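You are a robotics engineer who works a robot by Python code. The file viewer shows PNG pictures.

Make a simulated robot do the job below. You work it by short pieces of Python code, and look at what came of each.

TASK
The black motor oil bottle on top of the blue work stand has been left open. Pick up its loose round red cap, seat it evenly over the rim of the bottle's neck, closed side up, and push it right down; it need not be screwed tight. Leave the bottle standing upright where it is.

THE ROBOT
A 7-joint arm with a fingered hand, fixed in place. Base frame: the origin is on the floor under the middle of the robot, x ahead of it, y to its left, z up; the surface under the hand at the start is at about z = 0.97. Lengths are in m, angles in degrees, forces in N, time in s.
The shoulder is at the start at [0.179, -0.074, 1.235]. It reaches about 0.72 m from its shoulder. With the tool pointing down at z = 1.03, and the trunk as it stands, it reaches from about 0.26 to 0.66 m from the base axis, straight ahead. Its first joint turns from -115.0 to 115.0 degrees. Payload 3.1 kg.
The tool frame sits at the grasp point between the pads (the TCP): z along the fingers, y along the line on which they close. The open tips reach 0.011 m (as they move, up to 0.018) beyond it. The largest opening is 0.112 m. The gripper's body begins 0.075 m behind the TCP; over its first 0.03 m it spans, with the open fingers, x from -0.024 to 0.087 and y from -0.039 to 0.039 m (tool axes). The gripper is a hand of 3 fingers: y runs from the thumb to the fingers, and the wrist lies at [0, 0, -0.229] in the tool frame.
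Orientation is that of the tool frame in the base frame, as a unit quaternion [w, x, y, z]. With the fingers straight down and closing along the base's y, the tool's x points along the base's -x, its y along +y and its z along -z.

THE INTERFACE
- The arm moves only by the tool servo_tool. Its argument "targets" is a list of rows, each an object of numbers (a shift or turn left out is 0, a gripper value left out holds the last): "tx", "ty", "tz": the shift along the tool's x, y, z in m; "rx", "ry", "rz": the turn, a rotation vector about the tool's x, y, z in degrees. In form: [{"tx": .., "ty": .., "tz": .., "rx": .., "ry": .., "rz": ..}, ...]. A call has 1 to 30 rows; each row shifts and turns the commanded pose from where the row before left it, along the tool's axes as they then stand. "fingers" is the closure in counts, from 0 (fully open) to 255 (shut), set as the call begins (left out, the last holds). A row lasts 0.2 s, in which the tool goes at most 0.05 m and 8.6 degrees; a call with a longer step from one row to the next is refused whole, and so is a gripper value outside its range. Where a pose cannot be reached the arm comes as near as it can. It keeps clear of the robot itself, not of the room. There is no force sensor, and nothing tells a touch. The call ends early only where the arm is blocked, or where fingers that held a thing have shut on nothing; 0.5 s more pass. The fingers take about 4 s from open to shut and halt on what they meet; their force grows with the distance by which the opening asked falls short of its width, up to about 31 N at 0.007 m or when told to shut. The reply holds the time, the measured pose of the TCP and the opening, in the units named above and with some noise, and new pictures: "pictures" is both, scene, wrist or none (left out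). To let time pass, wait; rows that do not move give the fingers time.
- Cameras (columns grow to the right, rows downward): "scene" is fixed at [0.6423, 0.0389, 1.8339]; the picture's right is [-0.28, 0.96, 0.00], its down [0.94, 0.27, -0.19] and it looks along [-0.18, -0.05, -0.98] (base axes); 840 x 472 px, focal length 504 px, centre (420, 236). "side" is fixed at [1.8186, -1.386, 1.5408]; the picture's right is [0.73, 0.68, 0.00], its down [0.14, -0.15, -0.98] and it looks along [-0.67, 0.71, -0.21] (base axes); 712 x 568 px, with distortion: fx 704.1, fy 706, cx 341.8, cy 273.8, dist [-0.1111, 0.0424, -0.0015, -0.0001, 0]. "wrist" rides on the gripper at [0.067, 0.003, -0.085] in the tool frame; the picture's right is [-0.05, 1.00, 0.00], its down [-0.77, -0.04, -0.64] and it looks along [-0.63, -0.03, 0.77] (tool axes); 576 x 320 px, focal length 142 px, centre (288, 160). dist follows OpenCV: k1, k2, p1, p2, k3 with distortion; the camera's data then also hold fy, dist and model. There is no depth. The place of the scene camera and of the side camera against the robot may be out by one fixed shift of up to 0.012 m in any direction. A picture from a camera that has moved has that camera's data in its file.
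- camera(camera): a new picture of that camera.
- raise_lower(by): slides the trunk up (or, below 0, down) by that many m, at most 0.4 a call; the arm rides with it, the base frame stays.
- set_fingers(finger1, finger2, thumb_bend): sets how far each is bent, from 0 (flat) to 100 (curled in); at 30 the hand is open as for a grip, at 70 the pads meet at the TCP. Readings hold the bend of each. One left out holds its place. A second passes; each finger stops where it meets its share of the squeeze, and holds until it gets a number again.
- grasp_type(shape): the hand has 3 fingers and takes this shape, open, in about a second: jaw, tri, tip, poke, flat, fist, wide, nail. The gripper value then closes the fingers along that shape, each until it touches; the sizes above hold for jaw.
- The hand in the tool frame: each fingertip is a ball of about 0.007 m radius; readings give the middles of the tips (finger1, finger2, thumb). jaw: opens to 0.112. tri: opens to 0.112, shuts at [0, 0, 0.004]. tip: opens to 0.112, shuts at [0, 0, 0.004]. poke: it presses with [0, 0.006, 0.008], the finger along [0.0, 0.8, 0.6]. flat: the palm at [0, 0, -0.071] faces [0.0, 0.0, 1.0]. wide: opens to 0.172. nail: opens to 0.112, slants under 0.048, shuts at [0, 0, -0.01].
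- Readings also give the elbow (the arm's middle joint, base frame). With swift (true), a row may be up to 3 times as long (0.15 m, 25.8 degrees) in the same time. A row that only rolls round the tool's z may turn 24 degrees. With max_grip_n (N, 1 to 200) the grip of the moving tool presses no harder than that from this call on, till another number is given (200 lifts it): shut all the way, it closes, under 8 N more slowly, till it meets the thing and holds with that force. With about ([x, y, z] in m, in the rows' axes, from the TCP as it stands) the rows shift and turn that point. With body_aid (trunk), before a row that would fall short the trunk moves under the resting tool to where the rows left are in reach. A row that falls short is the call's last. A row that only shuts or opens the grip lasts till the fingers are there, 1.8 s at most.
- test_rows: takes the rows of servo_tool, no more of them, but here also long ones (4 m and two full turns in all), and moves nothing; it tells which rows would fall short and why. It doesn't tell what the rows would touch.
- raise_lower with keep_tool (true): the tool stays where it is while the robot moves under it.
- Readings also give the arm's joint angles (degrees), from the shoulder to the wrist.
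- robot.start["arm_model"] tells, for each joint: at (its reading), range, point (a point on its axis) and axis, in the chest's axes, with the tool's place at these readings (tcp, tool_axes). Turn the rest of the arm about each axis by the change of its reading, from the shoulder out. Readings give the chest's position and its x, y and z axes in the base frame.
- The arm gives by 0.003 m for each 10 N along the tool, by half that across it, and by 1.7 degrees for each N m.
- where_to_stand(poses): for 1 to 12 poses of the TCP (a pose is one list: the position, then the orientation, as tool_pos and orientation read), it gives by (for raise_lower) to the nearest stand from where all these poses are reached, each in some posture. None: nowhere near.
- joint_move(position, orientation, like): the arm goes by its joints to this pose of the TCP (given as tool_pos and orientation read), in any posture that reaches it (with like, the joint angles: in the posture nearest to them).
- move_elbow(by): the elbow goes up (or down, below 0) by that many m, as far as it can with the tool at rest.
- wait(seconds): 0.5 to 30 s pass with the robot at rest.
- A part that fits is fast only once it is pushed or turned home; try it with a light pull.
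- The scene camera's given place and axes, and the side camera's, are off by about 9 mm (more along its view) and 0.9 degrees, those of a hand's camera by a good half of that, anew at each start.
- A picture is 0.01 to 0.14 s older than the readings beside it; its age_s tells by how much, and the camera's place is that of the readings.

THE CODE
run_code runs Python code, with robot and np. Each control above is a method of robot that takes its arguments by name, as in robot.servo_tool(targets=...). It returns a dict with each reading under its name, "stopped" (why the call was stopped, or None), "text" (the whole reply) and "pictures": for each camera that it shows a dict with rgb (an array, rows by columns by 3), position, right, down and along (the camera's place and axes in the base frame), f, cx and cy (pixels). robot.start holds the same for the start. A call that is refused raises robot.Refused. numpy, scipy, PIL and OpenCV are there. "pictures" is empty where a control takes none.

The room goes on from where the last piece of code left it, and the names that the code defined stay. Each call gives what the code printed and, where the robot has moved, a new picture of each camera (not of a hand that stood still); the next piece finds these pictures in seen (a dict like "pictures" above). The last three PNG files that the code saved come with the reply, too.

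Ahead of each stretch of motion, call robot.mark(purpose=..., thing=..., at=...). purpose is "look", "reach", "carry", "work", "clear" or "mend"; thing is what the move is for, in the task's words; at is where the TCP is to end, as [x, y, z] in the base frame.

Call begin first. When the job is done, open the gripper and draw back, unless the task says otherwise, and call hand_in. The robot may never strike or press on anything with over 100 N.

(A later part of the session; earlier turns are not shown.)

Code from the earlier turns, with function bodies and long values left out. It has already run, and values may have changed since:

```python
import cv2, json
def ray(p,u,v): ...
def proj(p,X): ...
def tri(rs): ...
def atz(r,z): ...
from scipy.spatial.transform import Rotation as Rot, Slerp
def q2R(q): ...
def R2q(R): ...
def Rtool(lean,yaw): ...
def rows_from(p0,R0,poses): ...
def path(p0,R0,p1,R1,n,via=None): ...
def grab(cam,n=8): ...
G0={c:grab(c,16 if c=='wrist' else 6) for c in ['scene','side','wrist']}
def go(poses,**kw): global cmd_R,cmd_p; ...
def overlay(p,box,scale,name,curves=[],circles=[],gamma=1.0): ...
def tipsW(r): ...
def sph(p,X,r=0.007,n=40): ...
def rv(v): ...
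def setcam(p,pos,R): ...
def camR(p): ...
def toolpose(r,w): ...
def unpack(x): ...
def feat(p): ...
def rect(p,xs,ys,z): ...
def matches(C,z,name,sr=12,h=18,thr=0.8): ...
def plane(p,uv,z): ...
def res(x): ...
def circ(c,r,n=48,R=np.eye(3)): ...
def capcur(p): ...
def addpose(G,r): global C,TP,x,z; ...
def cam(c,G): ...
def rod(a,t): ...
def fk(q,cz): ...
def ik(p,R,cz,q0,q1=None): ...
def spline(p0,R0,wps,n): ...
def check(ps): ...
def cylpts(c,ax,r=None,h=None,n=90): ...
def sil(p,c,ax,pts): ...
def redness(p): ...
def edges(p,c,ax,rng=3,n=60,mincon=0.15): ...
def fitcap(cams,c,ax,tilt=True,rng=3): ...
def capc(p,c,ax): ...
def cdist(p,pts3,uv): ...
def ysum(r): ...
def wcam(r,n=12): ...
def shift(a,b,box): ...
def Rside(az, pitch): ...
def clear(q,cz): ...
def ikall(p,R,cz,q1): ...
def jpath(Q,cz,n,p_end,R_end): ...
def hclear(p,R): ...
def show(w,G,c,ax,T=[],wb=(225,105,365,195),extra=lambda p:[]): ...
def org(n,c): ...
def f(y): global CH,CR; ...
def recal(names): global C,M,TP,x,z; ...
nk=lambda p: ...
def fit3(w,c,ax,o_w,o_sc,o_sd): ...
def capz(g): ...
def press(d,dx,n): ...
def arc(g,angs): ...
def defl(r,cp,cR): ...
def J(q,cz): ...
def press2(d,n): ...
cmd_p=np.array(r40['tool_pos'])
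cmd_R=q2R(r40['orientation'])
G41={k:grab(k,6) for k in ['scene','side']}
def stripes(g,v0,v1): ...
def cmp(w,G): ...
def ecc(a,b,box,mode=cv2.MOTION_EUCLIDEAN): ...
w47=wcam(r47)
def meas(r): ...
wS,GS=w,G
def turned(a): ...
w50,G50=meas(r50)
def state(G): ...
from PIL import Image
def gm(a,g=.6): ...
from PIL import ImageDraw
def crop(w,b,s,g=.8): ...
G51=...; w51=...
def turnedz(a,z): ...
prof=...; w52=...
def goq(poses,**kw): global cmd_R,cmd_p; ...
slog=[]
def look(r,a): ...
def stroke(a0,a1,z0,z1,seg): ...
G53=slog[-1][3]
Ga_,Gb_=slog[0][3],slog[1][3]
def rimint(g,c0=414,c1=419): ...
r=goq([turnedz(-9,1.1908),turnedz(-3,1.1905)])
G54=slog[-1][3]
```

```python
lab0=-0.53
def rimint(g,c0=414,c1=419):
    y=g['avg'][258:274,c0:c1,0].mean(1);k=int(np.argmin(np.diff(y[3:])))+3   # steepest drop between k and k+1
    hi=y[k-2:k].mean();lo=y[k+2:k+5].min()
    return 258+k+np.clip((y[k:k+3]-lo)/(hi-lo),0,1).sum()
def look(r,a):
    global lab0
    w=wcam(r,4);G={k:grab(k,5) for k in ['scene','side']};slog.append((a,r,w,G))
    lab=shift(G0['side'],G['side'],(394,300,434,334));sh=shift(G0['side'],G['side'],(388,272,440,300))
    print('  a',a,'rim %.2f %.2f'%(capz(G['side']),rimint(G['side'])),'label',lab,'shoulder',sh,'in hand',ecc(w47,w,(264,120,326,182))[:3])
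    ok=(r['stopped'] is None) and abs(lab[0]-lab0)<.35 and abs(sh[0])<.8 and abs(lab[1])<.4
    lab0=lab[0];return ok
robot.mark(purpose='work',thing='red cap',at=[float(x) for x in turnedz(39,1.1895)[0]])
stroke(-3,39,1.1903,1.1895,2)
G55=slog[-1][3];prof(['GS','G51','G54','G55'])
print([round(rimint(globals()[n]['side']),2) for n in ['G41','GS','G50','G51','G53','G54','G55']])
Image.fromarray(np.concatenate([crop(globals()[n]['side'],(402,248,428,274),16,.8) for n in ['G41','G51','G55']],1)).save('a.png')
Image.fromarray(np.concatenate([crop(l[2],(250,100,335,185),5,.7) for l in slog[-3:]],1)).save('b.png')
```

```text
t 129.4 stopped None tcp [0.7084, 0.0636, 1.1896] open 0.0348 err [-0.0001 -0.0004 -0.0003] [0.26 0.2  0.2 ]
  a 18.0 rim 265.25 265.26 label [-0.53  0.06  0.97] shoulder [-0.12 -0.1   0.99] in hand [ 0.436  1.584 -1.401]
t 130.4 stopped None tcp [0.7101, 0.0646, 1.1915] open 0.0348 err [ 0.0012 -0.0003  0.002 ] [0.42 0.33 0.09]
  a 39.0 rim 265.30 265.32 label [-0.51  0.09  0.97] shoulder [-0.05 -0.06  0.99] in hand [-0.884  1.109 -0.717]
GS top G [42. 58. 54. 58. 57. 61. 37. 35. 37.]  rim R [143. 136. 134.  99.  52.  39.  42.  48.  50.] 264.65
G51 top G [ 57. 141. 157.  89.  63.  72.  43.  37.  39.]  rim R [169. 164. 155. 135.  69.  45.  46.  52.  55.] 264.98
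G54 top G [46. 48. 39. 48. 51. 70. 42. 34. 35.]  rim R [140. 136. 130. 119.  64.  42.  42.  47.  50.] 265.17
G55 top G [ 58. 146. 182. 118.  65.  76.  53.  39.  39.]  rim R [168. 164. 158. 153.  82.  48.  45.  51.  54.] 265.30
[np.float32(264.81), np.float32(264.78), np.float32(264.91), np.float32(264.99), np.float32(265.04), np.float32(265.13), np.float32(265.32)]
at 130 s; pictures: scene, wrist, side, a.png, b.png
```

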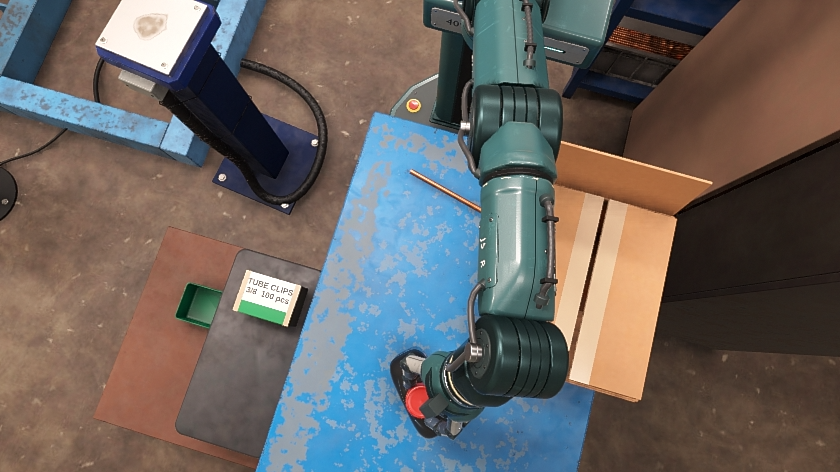

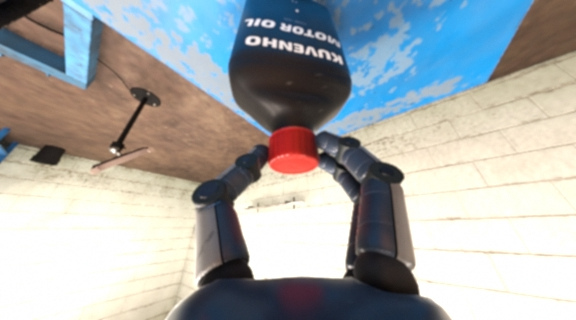

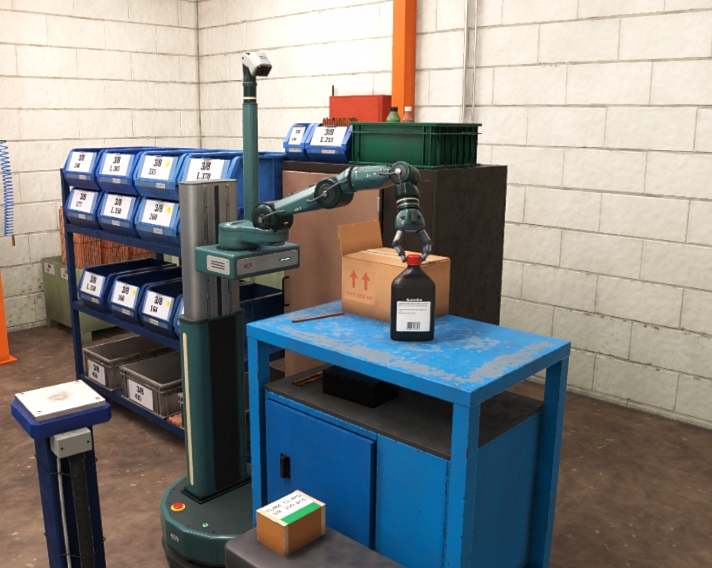

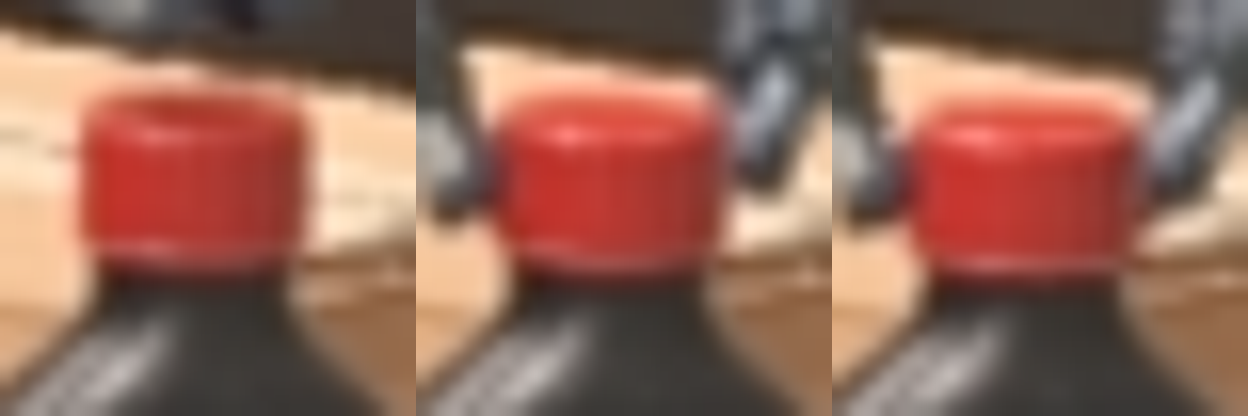

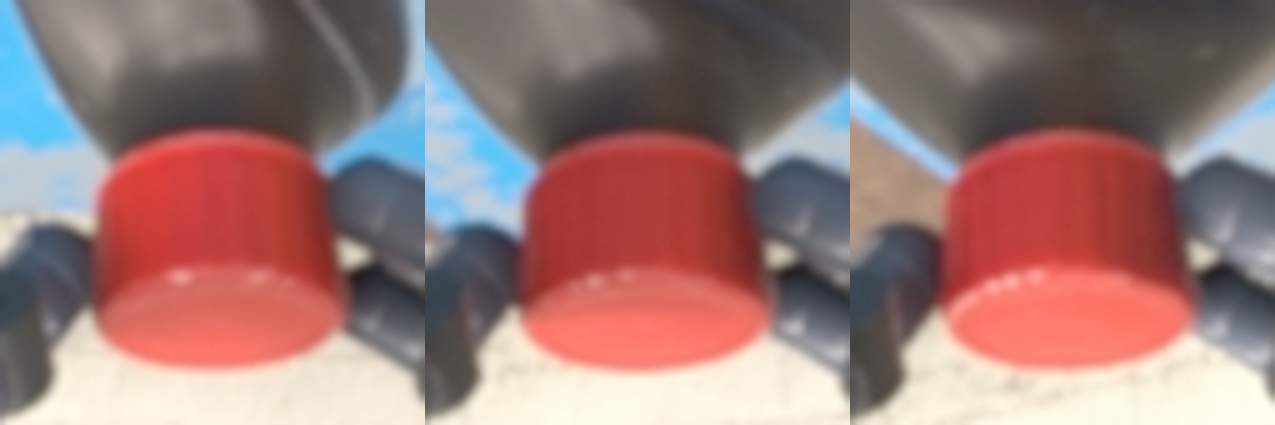

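```python
print(slog[-1][1]['chest position'])
def regrip(a_from,a0,z):
    n=int(np.ceil((a_from-3-a0)/8.2))
    ps=[(cmd_p.copy(),cmd_R)]*2+[turnedz(a,cmd_p[2]+(z-cmd_p[2])*i/n) for i,a in enumerate(np.linspace(a_from-3,a0,n+1))]
    if not check(ps): return False
    robot.mark(purpose='reach',thing='red cap',at=[float(x) for x in ps[-1][0]])
    r=goq(ps,fingers=155,max_grip_n=200)
    if not look(r,a0): return False
    e=ecc(w47,slog[-1][2],(264,120,326,182))
    if abs(e[0])>2.5 or abs(e[1]-.5)>3: print('off centre');return False
    r=goq([turnedz(a0,z)]*4,fingers=193,max_grip_n=4.5)
    return look(r,a0) and 0.033<r['opening']<0.0362
def stroke(a0,a1,z0,z1,seg):
    zz=lambda a:z0+(z1-z0)*(a-a0)/(a1-a0)
    robot.mark(purpose='work',thing='red cap',at=[float(x) for x in turnedz(a1,z1)[0]])
    edges=np.linspace(a0,a1,seg+1)
    for s,e in zip(edges[:-1],edges[1:]):
        n=int(np.ceil((e-s)/7.5))
        pre=[turnedz(s,zz(s))] if cmd_p[2]-zz(s)>0.0005 else []
        r=goq(pre+[turnedz(a,zz(a)) for a in np.linspace(s,e,n+1)[1:]])
        if not look(r,round(e,1)): print('HALT');return False
    return True
a0=-40
for c in [-52,-48,-44]:
    if check([turnedz(a,1.191) for a in np.linspace(39,c-3,13)[1:]]): a0=c;break
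print('a0',a0)
if regrip(39,a0,1.1918): stroke(a0,38,1.1902,1.1886,4)
G56=slog[-1][3];prof(['G55','G56'])
Image.fromarray(np.concatenate([crop(globals()[n]['side'],(402,248,428,274),16,.8) for n in ['G41','G55','G56']],1)).save('a.png')
Image.fromarray(np.concatenate([crop(l[2],(250,100,335,185),4,.7) for l in slog[-4:]],1)).save('b.png')
```

```text
[0.0029, 0.0028, 1.2517]
max step 0.0015 7.83
would fall short: row 11, 12 (row 11: the arm is stretched; short by 0.001 m and 3.0 degrees; the last pose is in reach with the trunk moved by 0.1 m; with body_aid the robot looks for a place from which the rows are in reach)
fingertips at the last pose, as now bent (base frame): [[0.687, 0.065, 1.182], [0.695, 0.081, 1.191], [0.732, 0.049, 1.188]]
max step 0.0015 7.5
would fall short: row 12 (row 12: the arm is stretched; short by 0.001 m and 7.0 degrees; the last pose is in reach with the trunk moved by 0.05 m; with body_aid the robot looks for a place from which the rows are in reach)
fingertips at the last pose, as now bent (base frame): [[0.687, 0.067, 1.182], [0.697, 0.082, 1.191], [0.731, 0.048, 1.188]]
max step 0.0015 7.17
every row is in reach
fingertips at the last pose, as now bent (base frame): [[0.688, 0.069, 1.182], [0.698, 0.084, 1.191], [0.73, 0.047, 1.188]]
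a0 -44
max step 0.0004 8.0
every row is in reach
fingertips at the last pose, as now bent (base frame): [[0.688, 0.07, 1.183], [0.699, 0.084, 1.192], [0.729, 0.046, 1.189]]
t 134.7 stopped None tcp [0.7119, 0.0612, 1.1903] open 0.0433 err [ 0.0027 -0.0002 -0.0015] [ 0.17  0.47 -0.07]
  a -44 rim 256.20 262.74 label [-0.53  0.06  0.97] shoulder [-0.11 -0.13  0.99] in hand [ 0.385  1.538 -1.427]
t 136.5 stopped None tcp [0.7116, 0.0608, 1.1906] open 0.0332 err [ 0.0024 -0.0006 -0.0012] [ 0.12  0.57 -0.06]
  a -44 rim 256.18 265.06 label [-0.53  0.06  0.97] shoulder [-0.12 -0.13  0.99] in hand [ 0.22   1.512 -2.012]
t 137.7 stopped None tcp [0.7083, 0.0603, 1.1888] open 0.0328 err [-0.0004 -0.0018 -0.001 ] [0.25 0.15 0.11]
  a -23.5 rim 265.24 265.26 label [-1.9   0.11  0.97] shoulder [-0.89 -0.13  0.98] in hand [-0.82   2.089 -1.92 ]
HALT
G55 top G [ 58. 146. 182. 118.  65.  76.  53.  39.  39.]  rim R [168. 164. 158. 153.  82.  48.  45.  51.  54.] 265.30
G56 top G [53. 77. 76. 67. 62. 56. 37. 38. 48.]  rim R [99. 91. 89. 90. 52. 39. 39. 41. 43.] 265.24
at 138 s; pictures: scene, wrist, side, a.png, b.png
```

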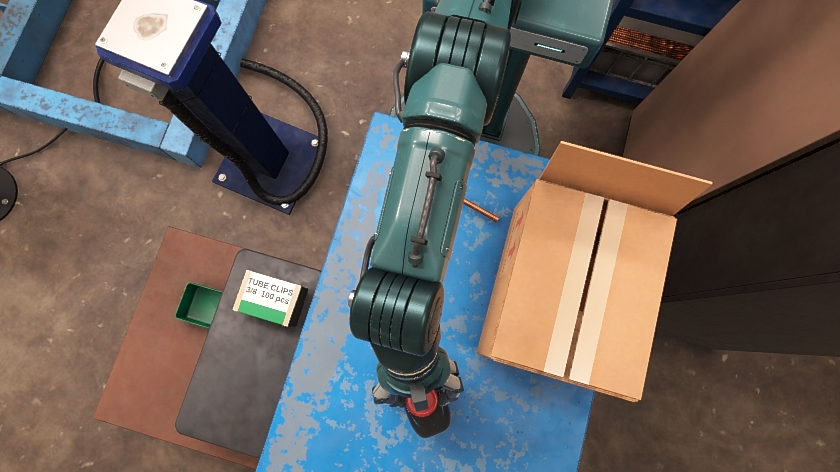

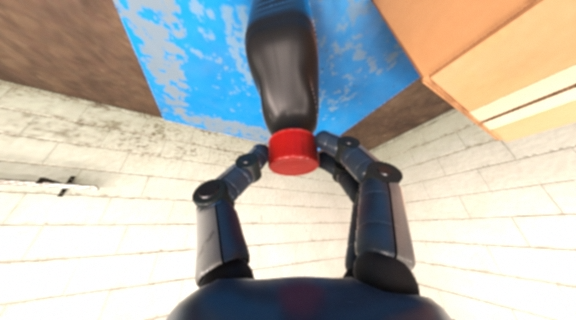

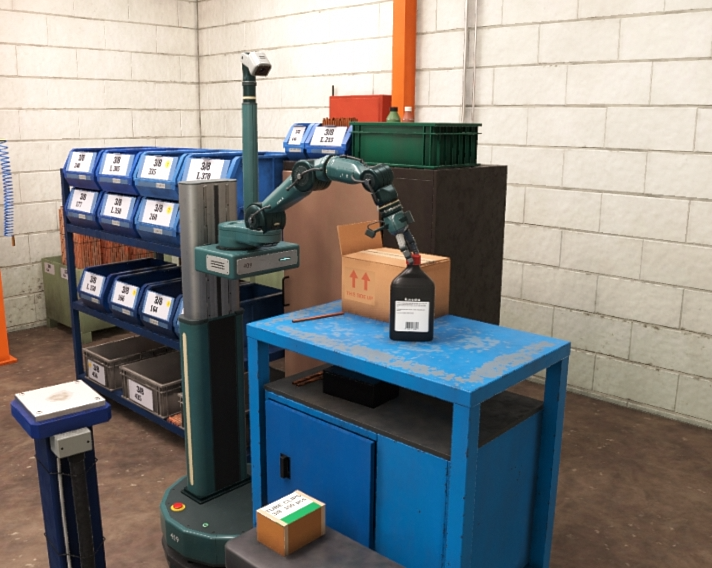

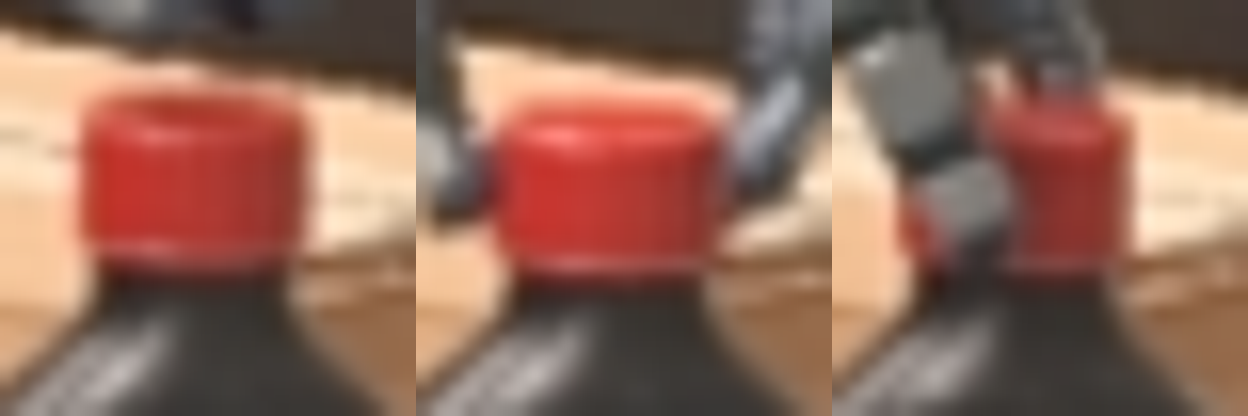

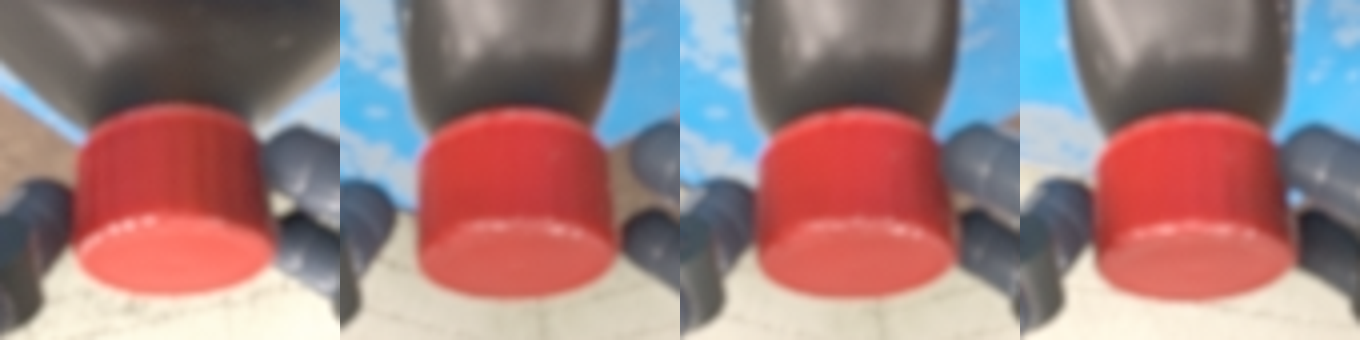

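```python
def edge(g,r0,r1,c0,c1,ch=2):
    y=g['avg'][r0:r1,c0:c1,ch].mean(0);d=np.abs(np.diff(y));k=int(np.argmax(d[1:-1]))+1
    return c0+1+k+.5*(d[k-1]-d[k+1])/(d[k-1]-2*d[k]+d[k+1])
def bottle(G,v=True):
    def m(g): return np.array([edge(g,288,300,385,396,0),edge(g,288,300,431,442,0),edge(g,326,336,385,394),edge(g,326,336,431,440),edge(g,304,328,393,401,0),edge(g,304,328,424,433,0)])
    d=(m(G['side'])-m(G0['side']))*2.63
    top=d[:2].mean();bot=d[2:4].mean();lab=d[4:].mean();ang=np.degrees((lab-(top*.4+bot*.6))/26)
    if v: print('  bottle mm: top %.1f bottom %.1f, turn %.1f deg'%(top,bot,ang),d.round(1))
    return top,bot,ang
for g in [G51,G53,G55,G56]: bottle(g)
print('end',shift(G0['scene'],G56['scene'],(414,428,448,442)))
Image.fromarray(np.concatenate([crop(g['scene'],(385,370,470,450),7,.6) for g in [G0,G56]],1)).save('a.png')
Image.fromarray(np.concatenate([crop(g['side'],(380,245,445,350),8,.7) for g in [G0,G56]],1)).save('b.png')
for l in slog[-3:]: print(l[1]['fingertips'],l[1]['bend'],tipsW(l[1]).round(4).tolist())
```

```text
bottle mm: top 0.0 bottom 0.2, turn 0.1 deg [0.  0.  0.1 0.2 0.1 0.2]
  bottle mm: top -0.3 bottom -0.2, turn -1.5 deg [-0.2 -0.3 -0.1 -0.2 -1.1 -0.7]
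  bottle mm: top -0.2 bottom -0.2, turn -1.5 deg [-0.1 -0.2 -0.2 -0.1 -1.  -0.7]
  bottle mm: top -2.4 bottom -2.2, turn -5.4 deg [-2.5 -2.2 -2.2 -2.3 -5.4 -4. ]
end [-3.95  0.33  0.71]
[[0.0097, 0.0274, 0.0048], [-0.0115, 0.0288, 0.0037], [-0.0002, -0.0288, 0.0033]] [54.0, 55.0, 55.0] [[0.6868, 0.0741, 1.1818], [0.6981, 0.0892, 1.1916], [0.7346, 0.0435, 1.1875]]
[[0.0101, 0.0234, 0.0045], [-0.01, 0.025, 0.0052], [0.0, -0.0237, 0.0043]] [58.0, 57.0, 59.0] [[0.6892, 0.0706, 1.1822], [0.7001, 0.0857, 1.19], [0.7307, 0.0466, 1.1868]]
[[0.0101, 0.0234, 0.0045], [-0.01, 0.0239, 0.0055], [0.0, -0.0237, 0.0043]] [59.0, 57.0, 58.0] [[0.6907, 0.0773, 1.1803], [0.7069, 0.0867, 1.1879], [0.7213, 0.0403, 1.1851]]
at 138 s; pictures: a.png, b.png
```

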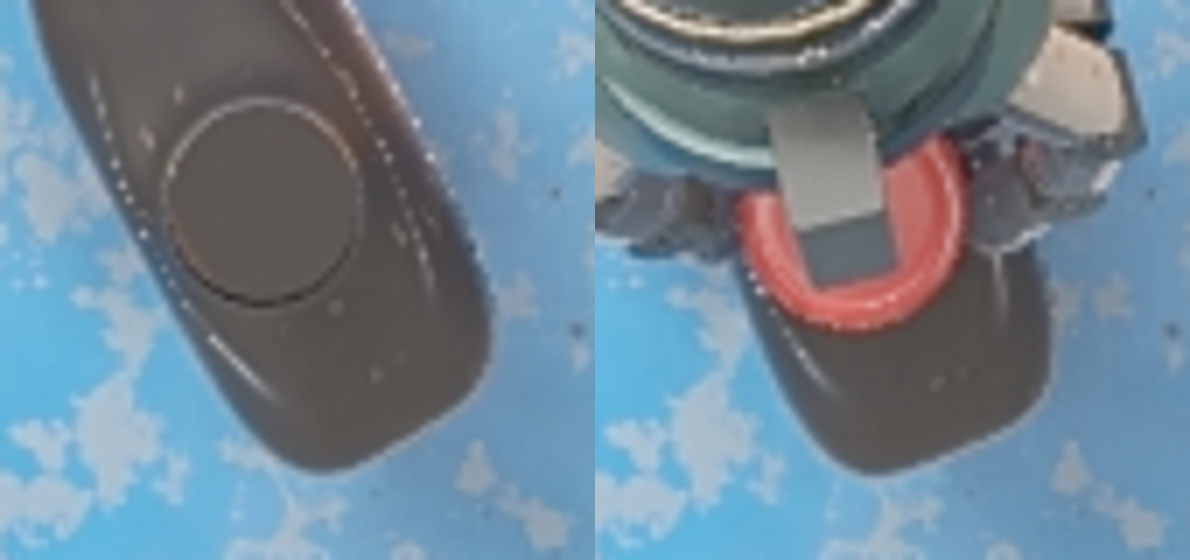

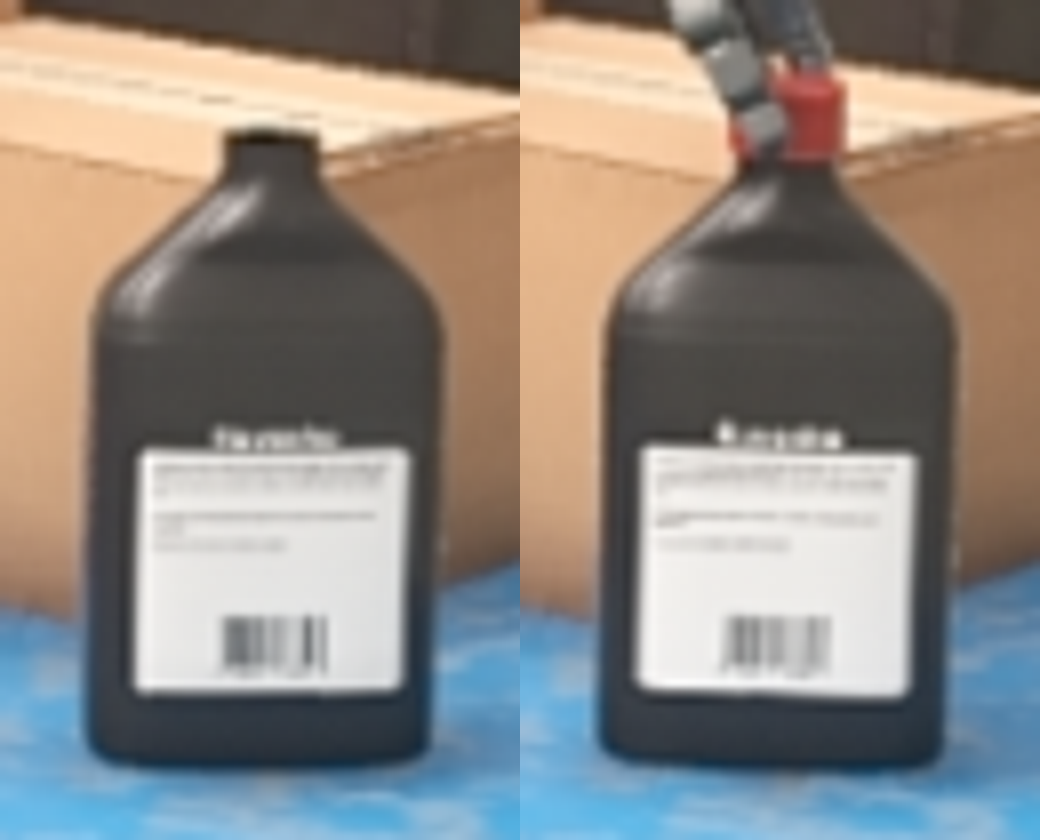

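```python
ang0=bottle(G56,False)[2]
def look(r,a):
    global ang0
    w=wcam(r,4);G={k:grab(k,5) for k in ['scene','side']};slog.append((a,r,w,G))
    print('  a',a,'rim %.2f %.2f'%(capz(G['side']),rimint(G['side'])),'in hand',ecc(w47,w,(264,120,326,182))[:3],'tilt',r['chest axes'][0][2])
    top,bot,ang=bottle(G)
    ok=(r['stopped'] is None) and abs(ang-ang0)<2.5 and abs(top)<4 and abs(top-bot)<1.5
    ang0=ang;return ok
if stroke(-23.5,-10,1.1894,1.1889,1): stroke(-10,38,1.1889,1.1877,3)
G57=slog[-1][3];prof(['G55','G57'])
Image.fromarray(np.concatenate([crop(globals()[n]['side'],(402,248,428,274),16,.8) for n in ['G41','G55','G57']],1)).save('a.png')
Image.fromarray(np.concatenate([crop(l[2],(250,100,335,185),4,.7) for l in slog[-4:]],1)).save('b.png')
```

```text
t 138.7 stopped None tcp [0.709, 0.0603, 1.1887] open 0.0333 err [ 0.0005 -0.0024 -0.0002] [0.15 0.12 0.18]
  a -10.0 rim 265.33 265.32 in hand [-0.9    3.251 -0.639] tilt -0.0018
  bottle mm: top -2.4 bottom -2.3, turn -5.3 deg [-2.6 -2.3 -2.4 -2.3 -5.5 -4. ]
t 139.6 stopped None tcp [0.7086, 0.0636, 1.1892] open 0.0341 err [0.0002 0.0001 0.0007] [ 0.34  0.11 -0.02]
  a 6.0 rim 265.28 265.28 in hand [-0.645  2.786 -0.976] tilt -0.0017
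  bottle mm: top -2.2 bottom -2.3, turn -5.4 deg [-2.4 -2.1 -2.3 -2.3 -5.4 -4. ]
t 140.7 stopped None tcp [0.7081, 0.0638, 1.1889] open 0.0341 err [-0.0005 -0.0004  0.0008] [0.18 0.05 0.16]
  a 22.0 rim 265.31 265.32 in hand [-0.75   3.138 -0.522] tilt -0.002
  bottle mm: top -2.5 bottom -2.5, turn -5.3 deg [-2.6 -2.4 -2.6 -2.4 -5.6 -4.1]
t 141.6 stopped None tcp [0.7086, 0.0659, 1.1876] open 0.0341 err [-0.0003  0.001  -0.0001] [0.18 0.38 0.26]
  a 38.0 rim 265.39 265.42 in hand [-1.55   2.868 -0.388] tilt -0.0019
  bottle mm: top -2.5 bottom -2.9, turn -7.8 deg [-2.6 -2.3 -3.  -2.8 -6.7 -5.9]
HALT
G55 top G [ 58. 146. 182. 118.  65.  76.  53.  39.  39.]  rim R [168. 164. 158. 153.  82.  48.  45.  51.  54.] 265.30
G57 top G [ 57. 146. 189. 132.  70.  69.  54.  37.  38.]  rim R [161. 157. 151. 145.  87.  49.  43.  44.  47.] 265.39
at 142 s; pictures: scene, wrist, side, a.png, b.png
```

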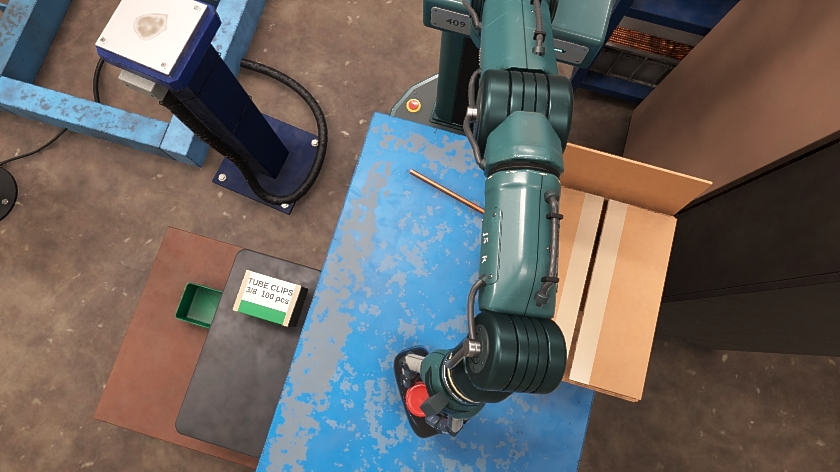

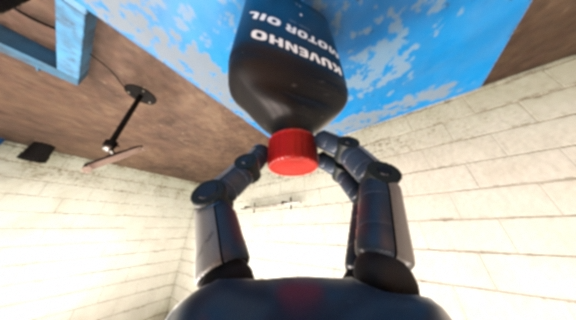

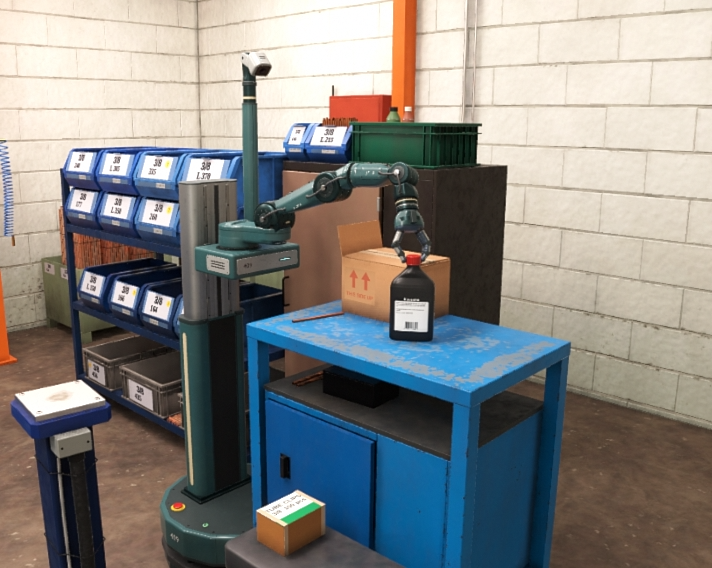

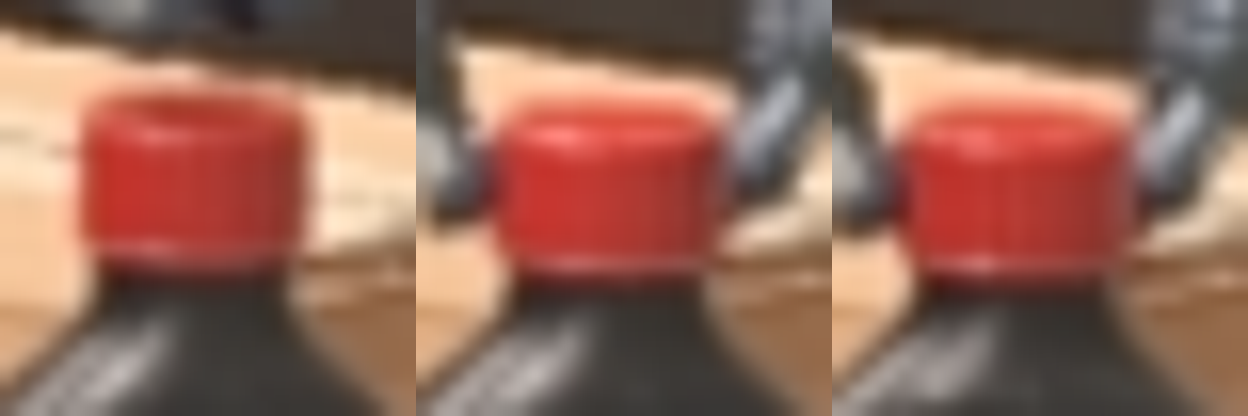

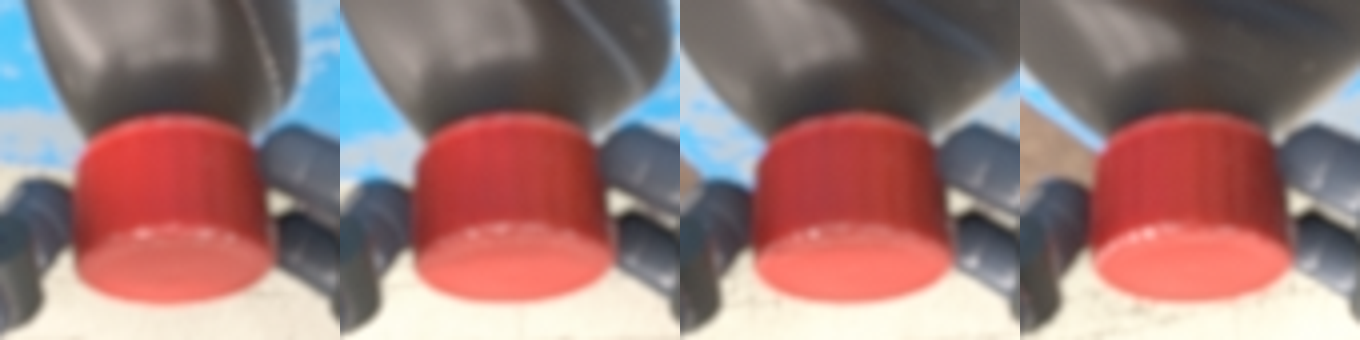

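```python
from scipy.ndimage import gaussian_filter
items=[('S0',wS),('15',w50),('32',w51),('open-40',w52)]+[(str(l[0]),l[2]) for l in slog]
tiles=[]
for nme,w in items:
    e=ecc(w47,w,(264,120,326,182))
    a=w['avg'].astype(np.float32);y=a@np.array([.3,.59,.11],np.float32)
    y=cv2.warpAffine(y,np.float32([[1,0,-e[0]],[0,1,-e[1]]]),(576,320),flags=cv2.INTER_CUBIC)
    h=y-gaussian_filter(y,(0,2.0));h=gaussian_filter(h,(1.5,0))
    t=np.clip(128+h[122:176,266:322]*22,0,255).astype(np.uint8)
    im=Image.fromarray(t).resize((280,270),Image.BICUBIC).convert('RGB');ImageDraw.Draw(im).text((4,4),nme,fill=(255,0,0));tiles.append(np.array(im))
while len(tiles)%5: tiles.append(np.zeros_like(tiles[0]))
Image.fromarray(np.concatenate([np.concatenate(tiles[i:i+5],1) for i in range(0,len(tiles),5)],0)).save('a.png')
for l in slog: 
    top=bottle(l[3],False)[0];o=int(round(top/2.63))
    print(l[0],[round(float(rimint(l[3]['side'],c+o,c+o+2)),2) for c in [410,412,414,416,418]])
```

```text
-40 [264.73, 265.17, 265.42, 265.27, 265.01]
-13.7 [265.33, 265.21, 265.07, 265.06, 265.15]
-3 [265.09, 265.08, 265.16, 265.15, 265.15]
18.0 [265.09, 265.19, 265.26, 265.3, 265.33]
39.0 [265.19, 265.24, 265.35, 265.29, 265.48]
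-44 [265.27, 265.26, 263.54, 262.29, 265.38]
-44 [265.29, 265.23, 263.38, 262.42, 265.43]
Traceback (most recent call last):
  File "code84", line 15, in <module>
    print(l[0],[round(float(rimint(l[3]['side'],c+o,c+o+2)),2) for c in [410,412,414,416,418]])
                            ~~~~~~^^^^^^^^^^^^^^^^^^^^^^^^
  File "code80", line 4, in rimint
    hi=y[k-2:k].mean();lo=y[k+2:k+5].min()
                          ~~~~~~~~~~~~~~^^
ValueError: zero-size array to reduction operation minimum which has no identity
at 142 s; pictures: a.png
```

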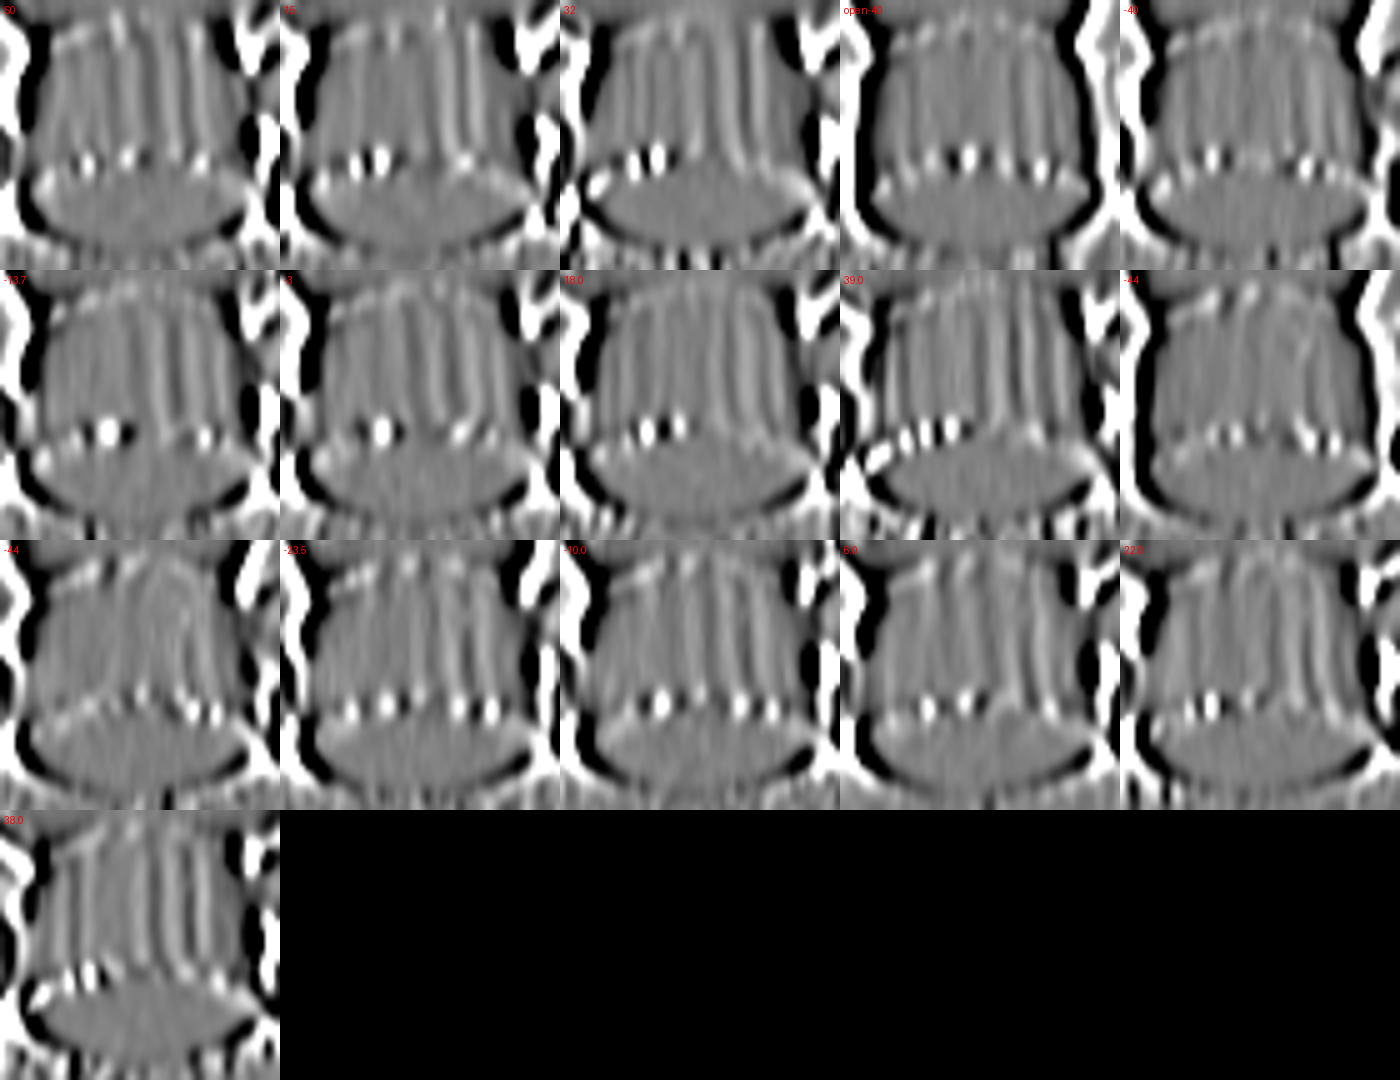

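```python
G57={k:grab(k,16) for k in ['scene','side']}
def capedges(G):
    g=G['side']['avg'].astype(np.float32);o=bottle(G,False)[0]/2.63
    g=cv2.warpAffine(g,np.float32([[1,0,-o],[0,1,0]]),(712,568),flags=cv2.INTER_CUBIC)
    Y=g@np.array([.3,.59,.11],np.float32)
    out=[]
    for c0,c1 in [(410,413),(413,416),(416,419)]:
        t=g[251:259,c0:c1,1].mean(1);b=g[260:270,c0:c1,0].mean(1)
        out.append((t.round(0),b.round(0)))
    sh=[edge({'avg':g},r,r+1,c0,c1,0) for r,c0,c1 in [(270,402,412),(272,400,410),(274,398,408),(270,418,427),(272,419,429),(274,421,431)]]
    return g,out,np.array(sh)
T_=[]
for n in ['G41','G51','G55','G57']:
    g,out,sh=capedges(globals()[n]);print(n,'shoulder width',(sh[3:]-sh[:3]).round(2))
    for t,b in out: print('   ',t,b)
    T_.append(crop({'rgb':g},(402,248,428,274),13,.8))
Image.fromarray(np.concatenate(T_,1)).save('a.png')
Image.fromarray(np.concatenate([crop(globals()[n]['scene'],(400,378,444,422),9,.9) for n in ['G51','G55','G57']],1)).save('b.png')
Image.fromarray(np.concatenate([np.concatenate([crop(l[2],(264,120,324,180),7,.8) for l in slog[i:i+3]],1) for i in [6,9]],0)).save('c.png')
for nme,w in items:
    e=ecc(w47,w,(264,120,326,182));u,v=294+e[0],150+e[1]
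    d=w['along']+w['right']*(u-w['cx'])/w['f']+w['down']*(v-w['cy'])/w['f'];d/=np.linalg.norm(d)
    c=np.array([0.7122,0.0637]) if items.index((nme,w))<11 else np.array([0.7105,0.062])
    s=((c-w['position'][:2])@d[:2])/(d[:2]@d[:2]);print(nme,round((w['position']+s*d)[2],4),end=' | ')
```

```text
G41 shoulder width [18.87 23.54 27.95]
    [ 72. 176. 134.  58.  55.  80.  46.  37.] [177. 173. 167. 173. 110.  54.  42.  51.  80. 108.]
    [ 57. 133. 121.  55.  41.  59.  43.  39.] [164. 163. 159. 153. 115.  60.  43.  44.  47.  48.]
    [ 38.  68. 120.  74.  50.  47.  37.  37.] [143. 142. 140. 134.  98.  54.  40.  38.  39.  42.]
G51 shoulder width [18.84 23.47 27.79]
    [ 87. 189. 157.  87.  68.  92.  47.  35.] [182. 181. 176. 173. 129.  63.  43.  53.  81. 110.]
    [ 57. 142. 156.  87.  62.  68.  43.  38.] [170. 170. 166. 155. 137.  70.  45.  45.  47.  48.]
    [ 37.  86. 169. 111.  68.  63.  38.  36.] [146. 145. 142. 135. 109.  59.  41.  38.  39.  41.]
G55 shoulder width [18.62 23.31 27.7 ]
    [ 89. 193. 182. 118.  71. 104.  63.  39.] [185. 185. 179. 171. 166.  82.  47.  51.  78. 108.]
    [ 59. 150. 182. 117.  65.  72.  53.  39.] [169. 168. 165. 159. 154.  84.  48.  44.  47.  48.]
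    [ 38.  91. 185. 127.  67.  72.  43.  35.] [145. 145. 142. 136. 131.  71.  44.  38.  38.  41.]
G57 shoulder width [18.91 22.95 27.3 ]
    [105. 196. 187. 128.  72.  88.  68.  38.] [178. 178. 173. 168. 175.  89.  47.  51.  77. 105.]
    [ 65. 168. 189. 128.  68.  66.  57.  38.] [167. 166. 162. 156. 151.  89.  50.  45.  47.  50.]
    [ 41. 101. 187. 141.  78.  71.  46.  34.] [147. 146. 142. 136. 130.  80.  46.  37.  37.  40.]
S0 1.1853 | 15 1.1867 | 32 1.1853 | open-40 1.1857 | -40 1.1858 | -13.7 1.1848 | -3 1.1857 | 18.0 1.185 | 39.0 1.1865 | -44 1.1847 | Traceback (most recent call last):
  File "code85", line 23, in <module>
    c=np.array([0.7122,0.0637]) if items.index((nme,w))<11 else np.array([0.7105,0.062])
                                   ~~~~~~~~~~~^^^^^^^^^
ValueError: The truth value of an array with more than one element is ambiguous. Use a.any() or a.all()
at 142 s; pictures: a.png, b.png, c.png
```

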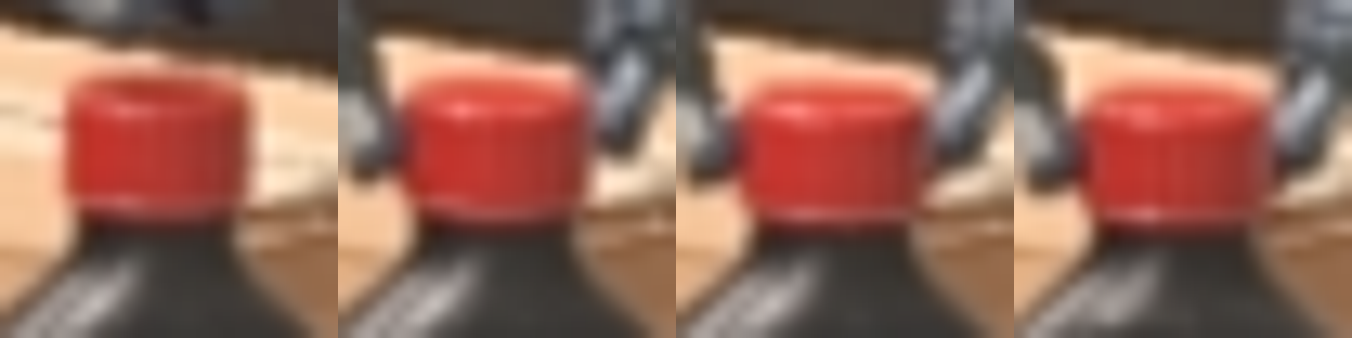

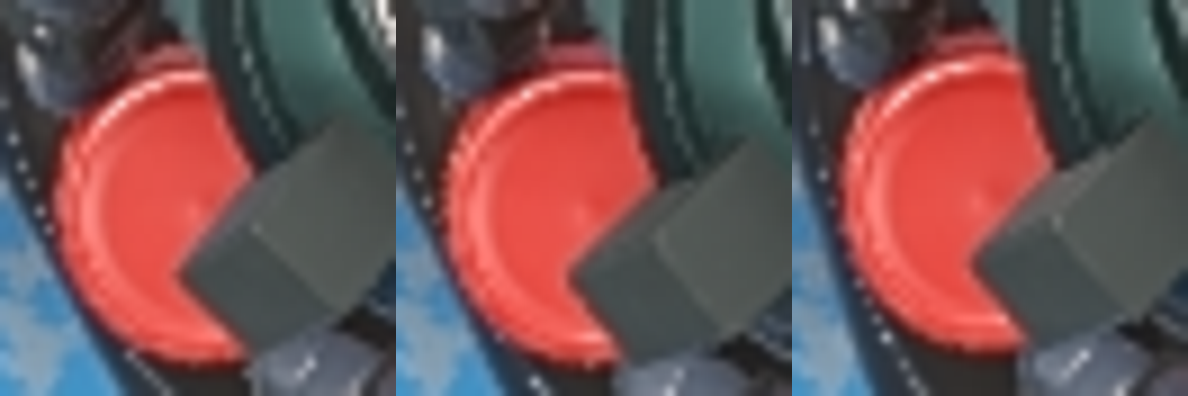

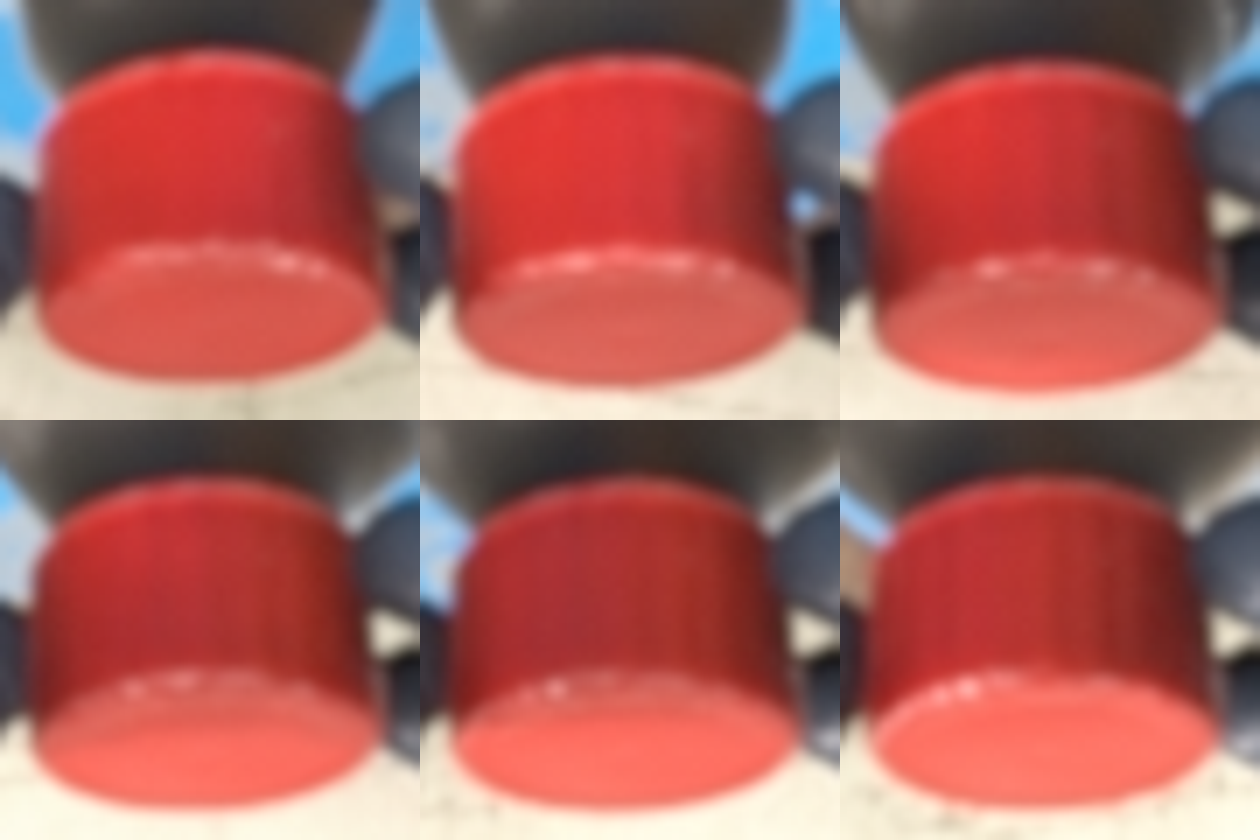

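```python
from scipy.ndimage import map_coordinates
def lum(w): return w['avg'].astype(np.float32)@np.array([.3,.59,.11],np.float32)
def cross(Y,p0,p1,n=200):
    t=np.linspace(0,1,n);P=np.array(p0)[None]+(np.array(p1)-np.array(p0))[None]*t[:,None]
    y=map_coordinates(Y,[P[:,1],P[:,0]],order=3);d=np.gradient(gaussian_filter(y,3));k=np.argmax(d);m=d>0.5*d[k]
    lo=k
    while lo>0 and m[lo-1]: lo-=1
    hi=k
    while hi<n-1 and m[hi+1]: hi+=1
    ww=d[lo:hi+1]-0.5*d[k];return (P[lo:hi+1]*ww[:,None]).sum(0)/ww.sum()
def rel(w):
    Y=lum(w)
    bot=np.mean([cross(Y,(u,167),(u,181))[1] for u in np.arange(286,301)])
    rows=np.arange(104,130);L=np.array([cross(Y,(285,v),(232,v),500)[0] for v in rows]);R=np.array([cross(Y,(305,v),(352,v),500)[0] for v in rows])
    W=R-L;return bot,[np.interp(-x,-np.minimum.accumulate(W),rows) for x in (48,54,60)]
for grp in [[('0deg',wS),('66deg',slog[2][2]),('155deg',slog[9][2])],[('15deg',w50),('87deg',slog[3][2]),('171deg',slog[10][2])],[('32deg',w51),('108deg',slog[4][2]),('185deg',slog[11][2])]]:
    for n,w in grp:
        b,s=rel(w);print(n,round(b,2),np.round(b-np.array(s),2))
    print()
Image.fromarray(np.concatenate([np.concatenate([crop(w,(240,90,345,185),4,.7) for w in g],1) for g in [[wS,slog[2][2],slog[9][2]],[w50,slog[3][2],slog[10][2]],[w51,slog[4][2],slog[11][2]]]],0)).save('a.png')
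```

```text
0deg 172.87 [45.6  47.78 50.98]
66deg 173.24 [44.96 47.82 49.99]
155deg 175.07 [46.07 46.85 49.8 ]

15deg 173.11 [45.4  47.45 50.2 ]
87deg 173.68 [45.07 46.94 49.72]
171deg 175.22 [46.22 46.22 48.52]

32deg 173.04 [45.54 46.69 48.71]
108deg 173.31 [44.53 45.95 47.82]
185deg 174.97 [45.97 45.97 48.15]
at 142 s; pictures: a.png
```

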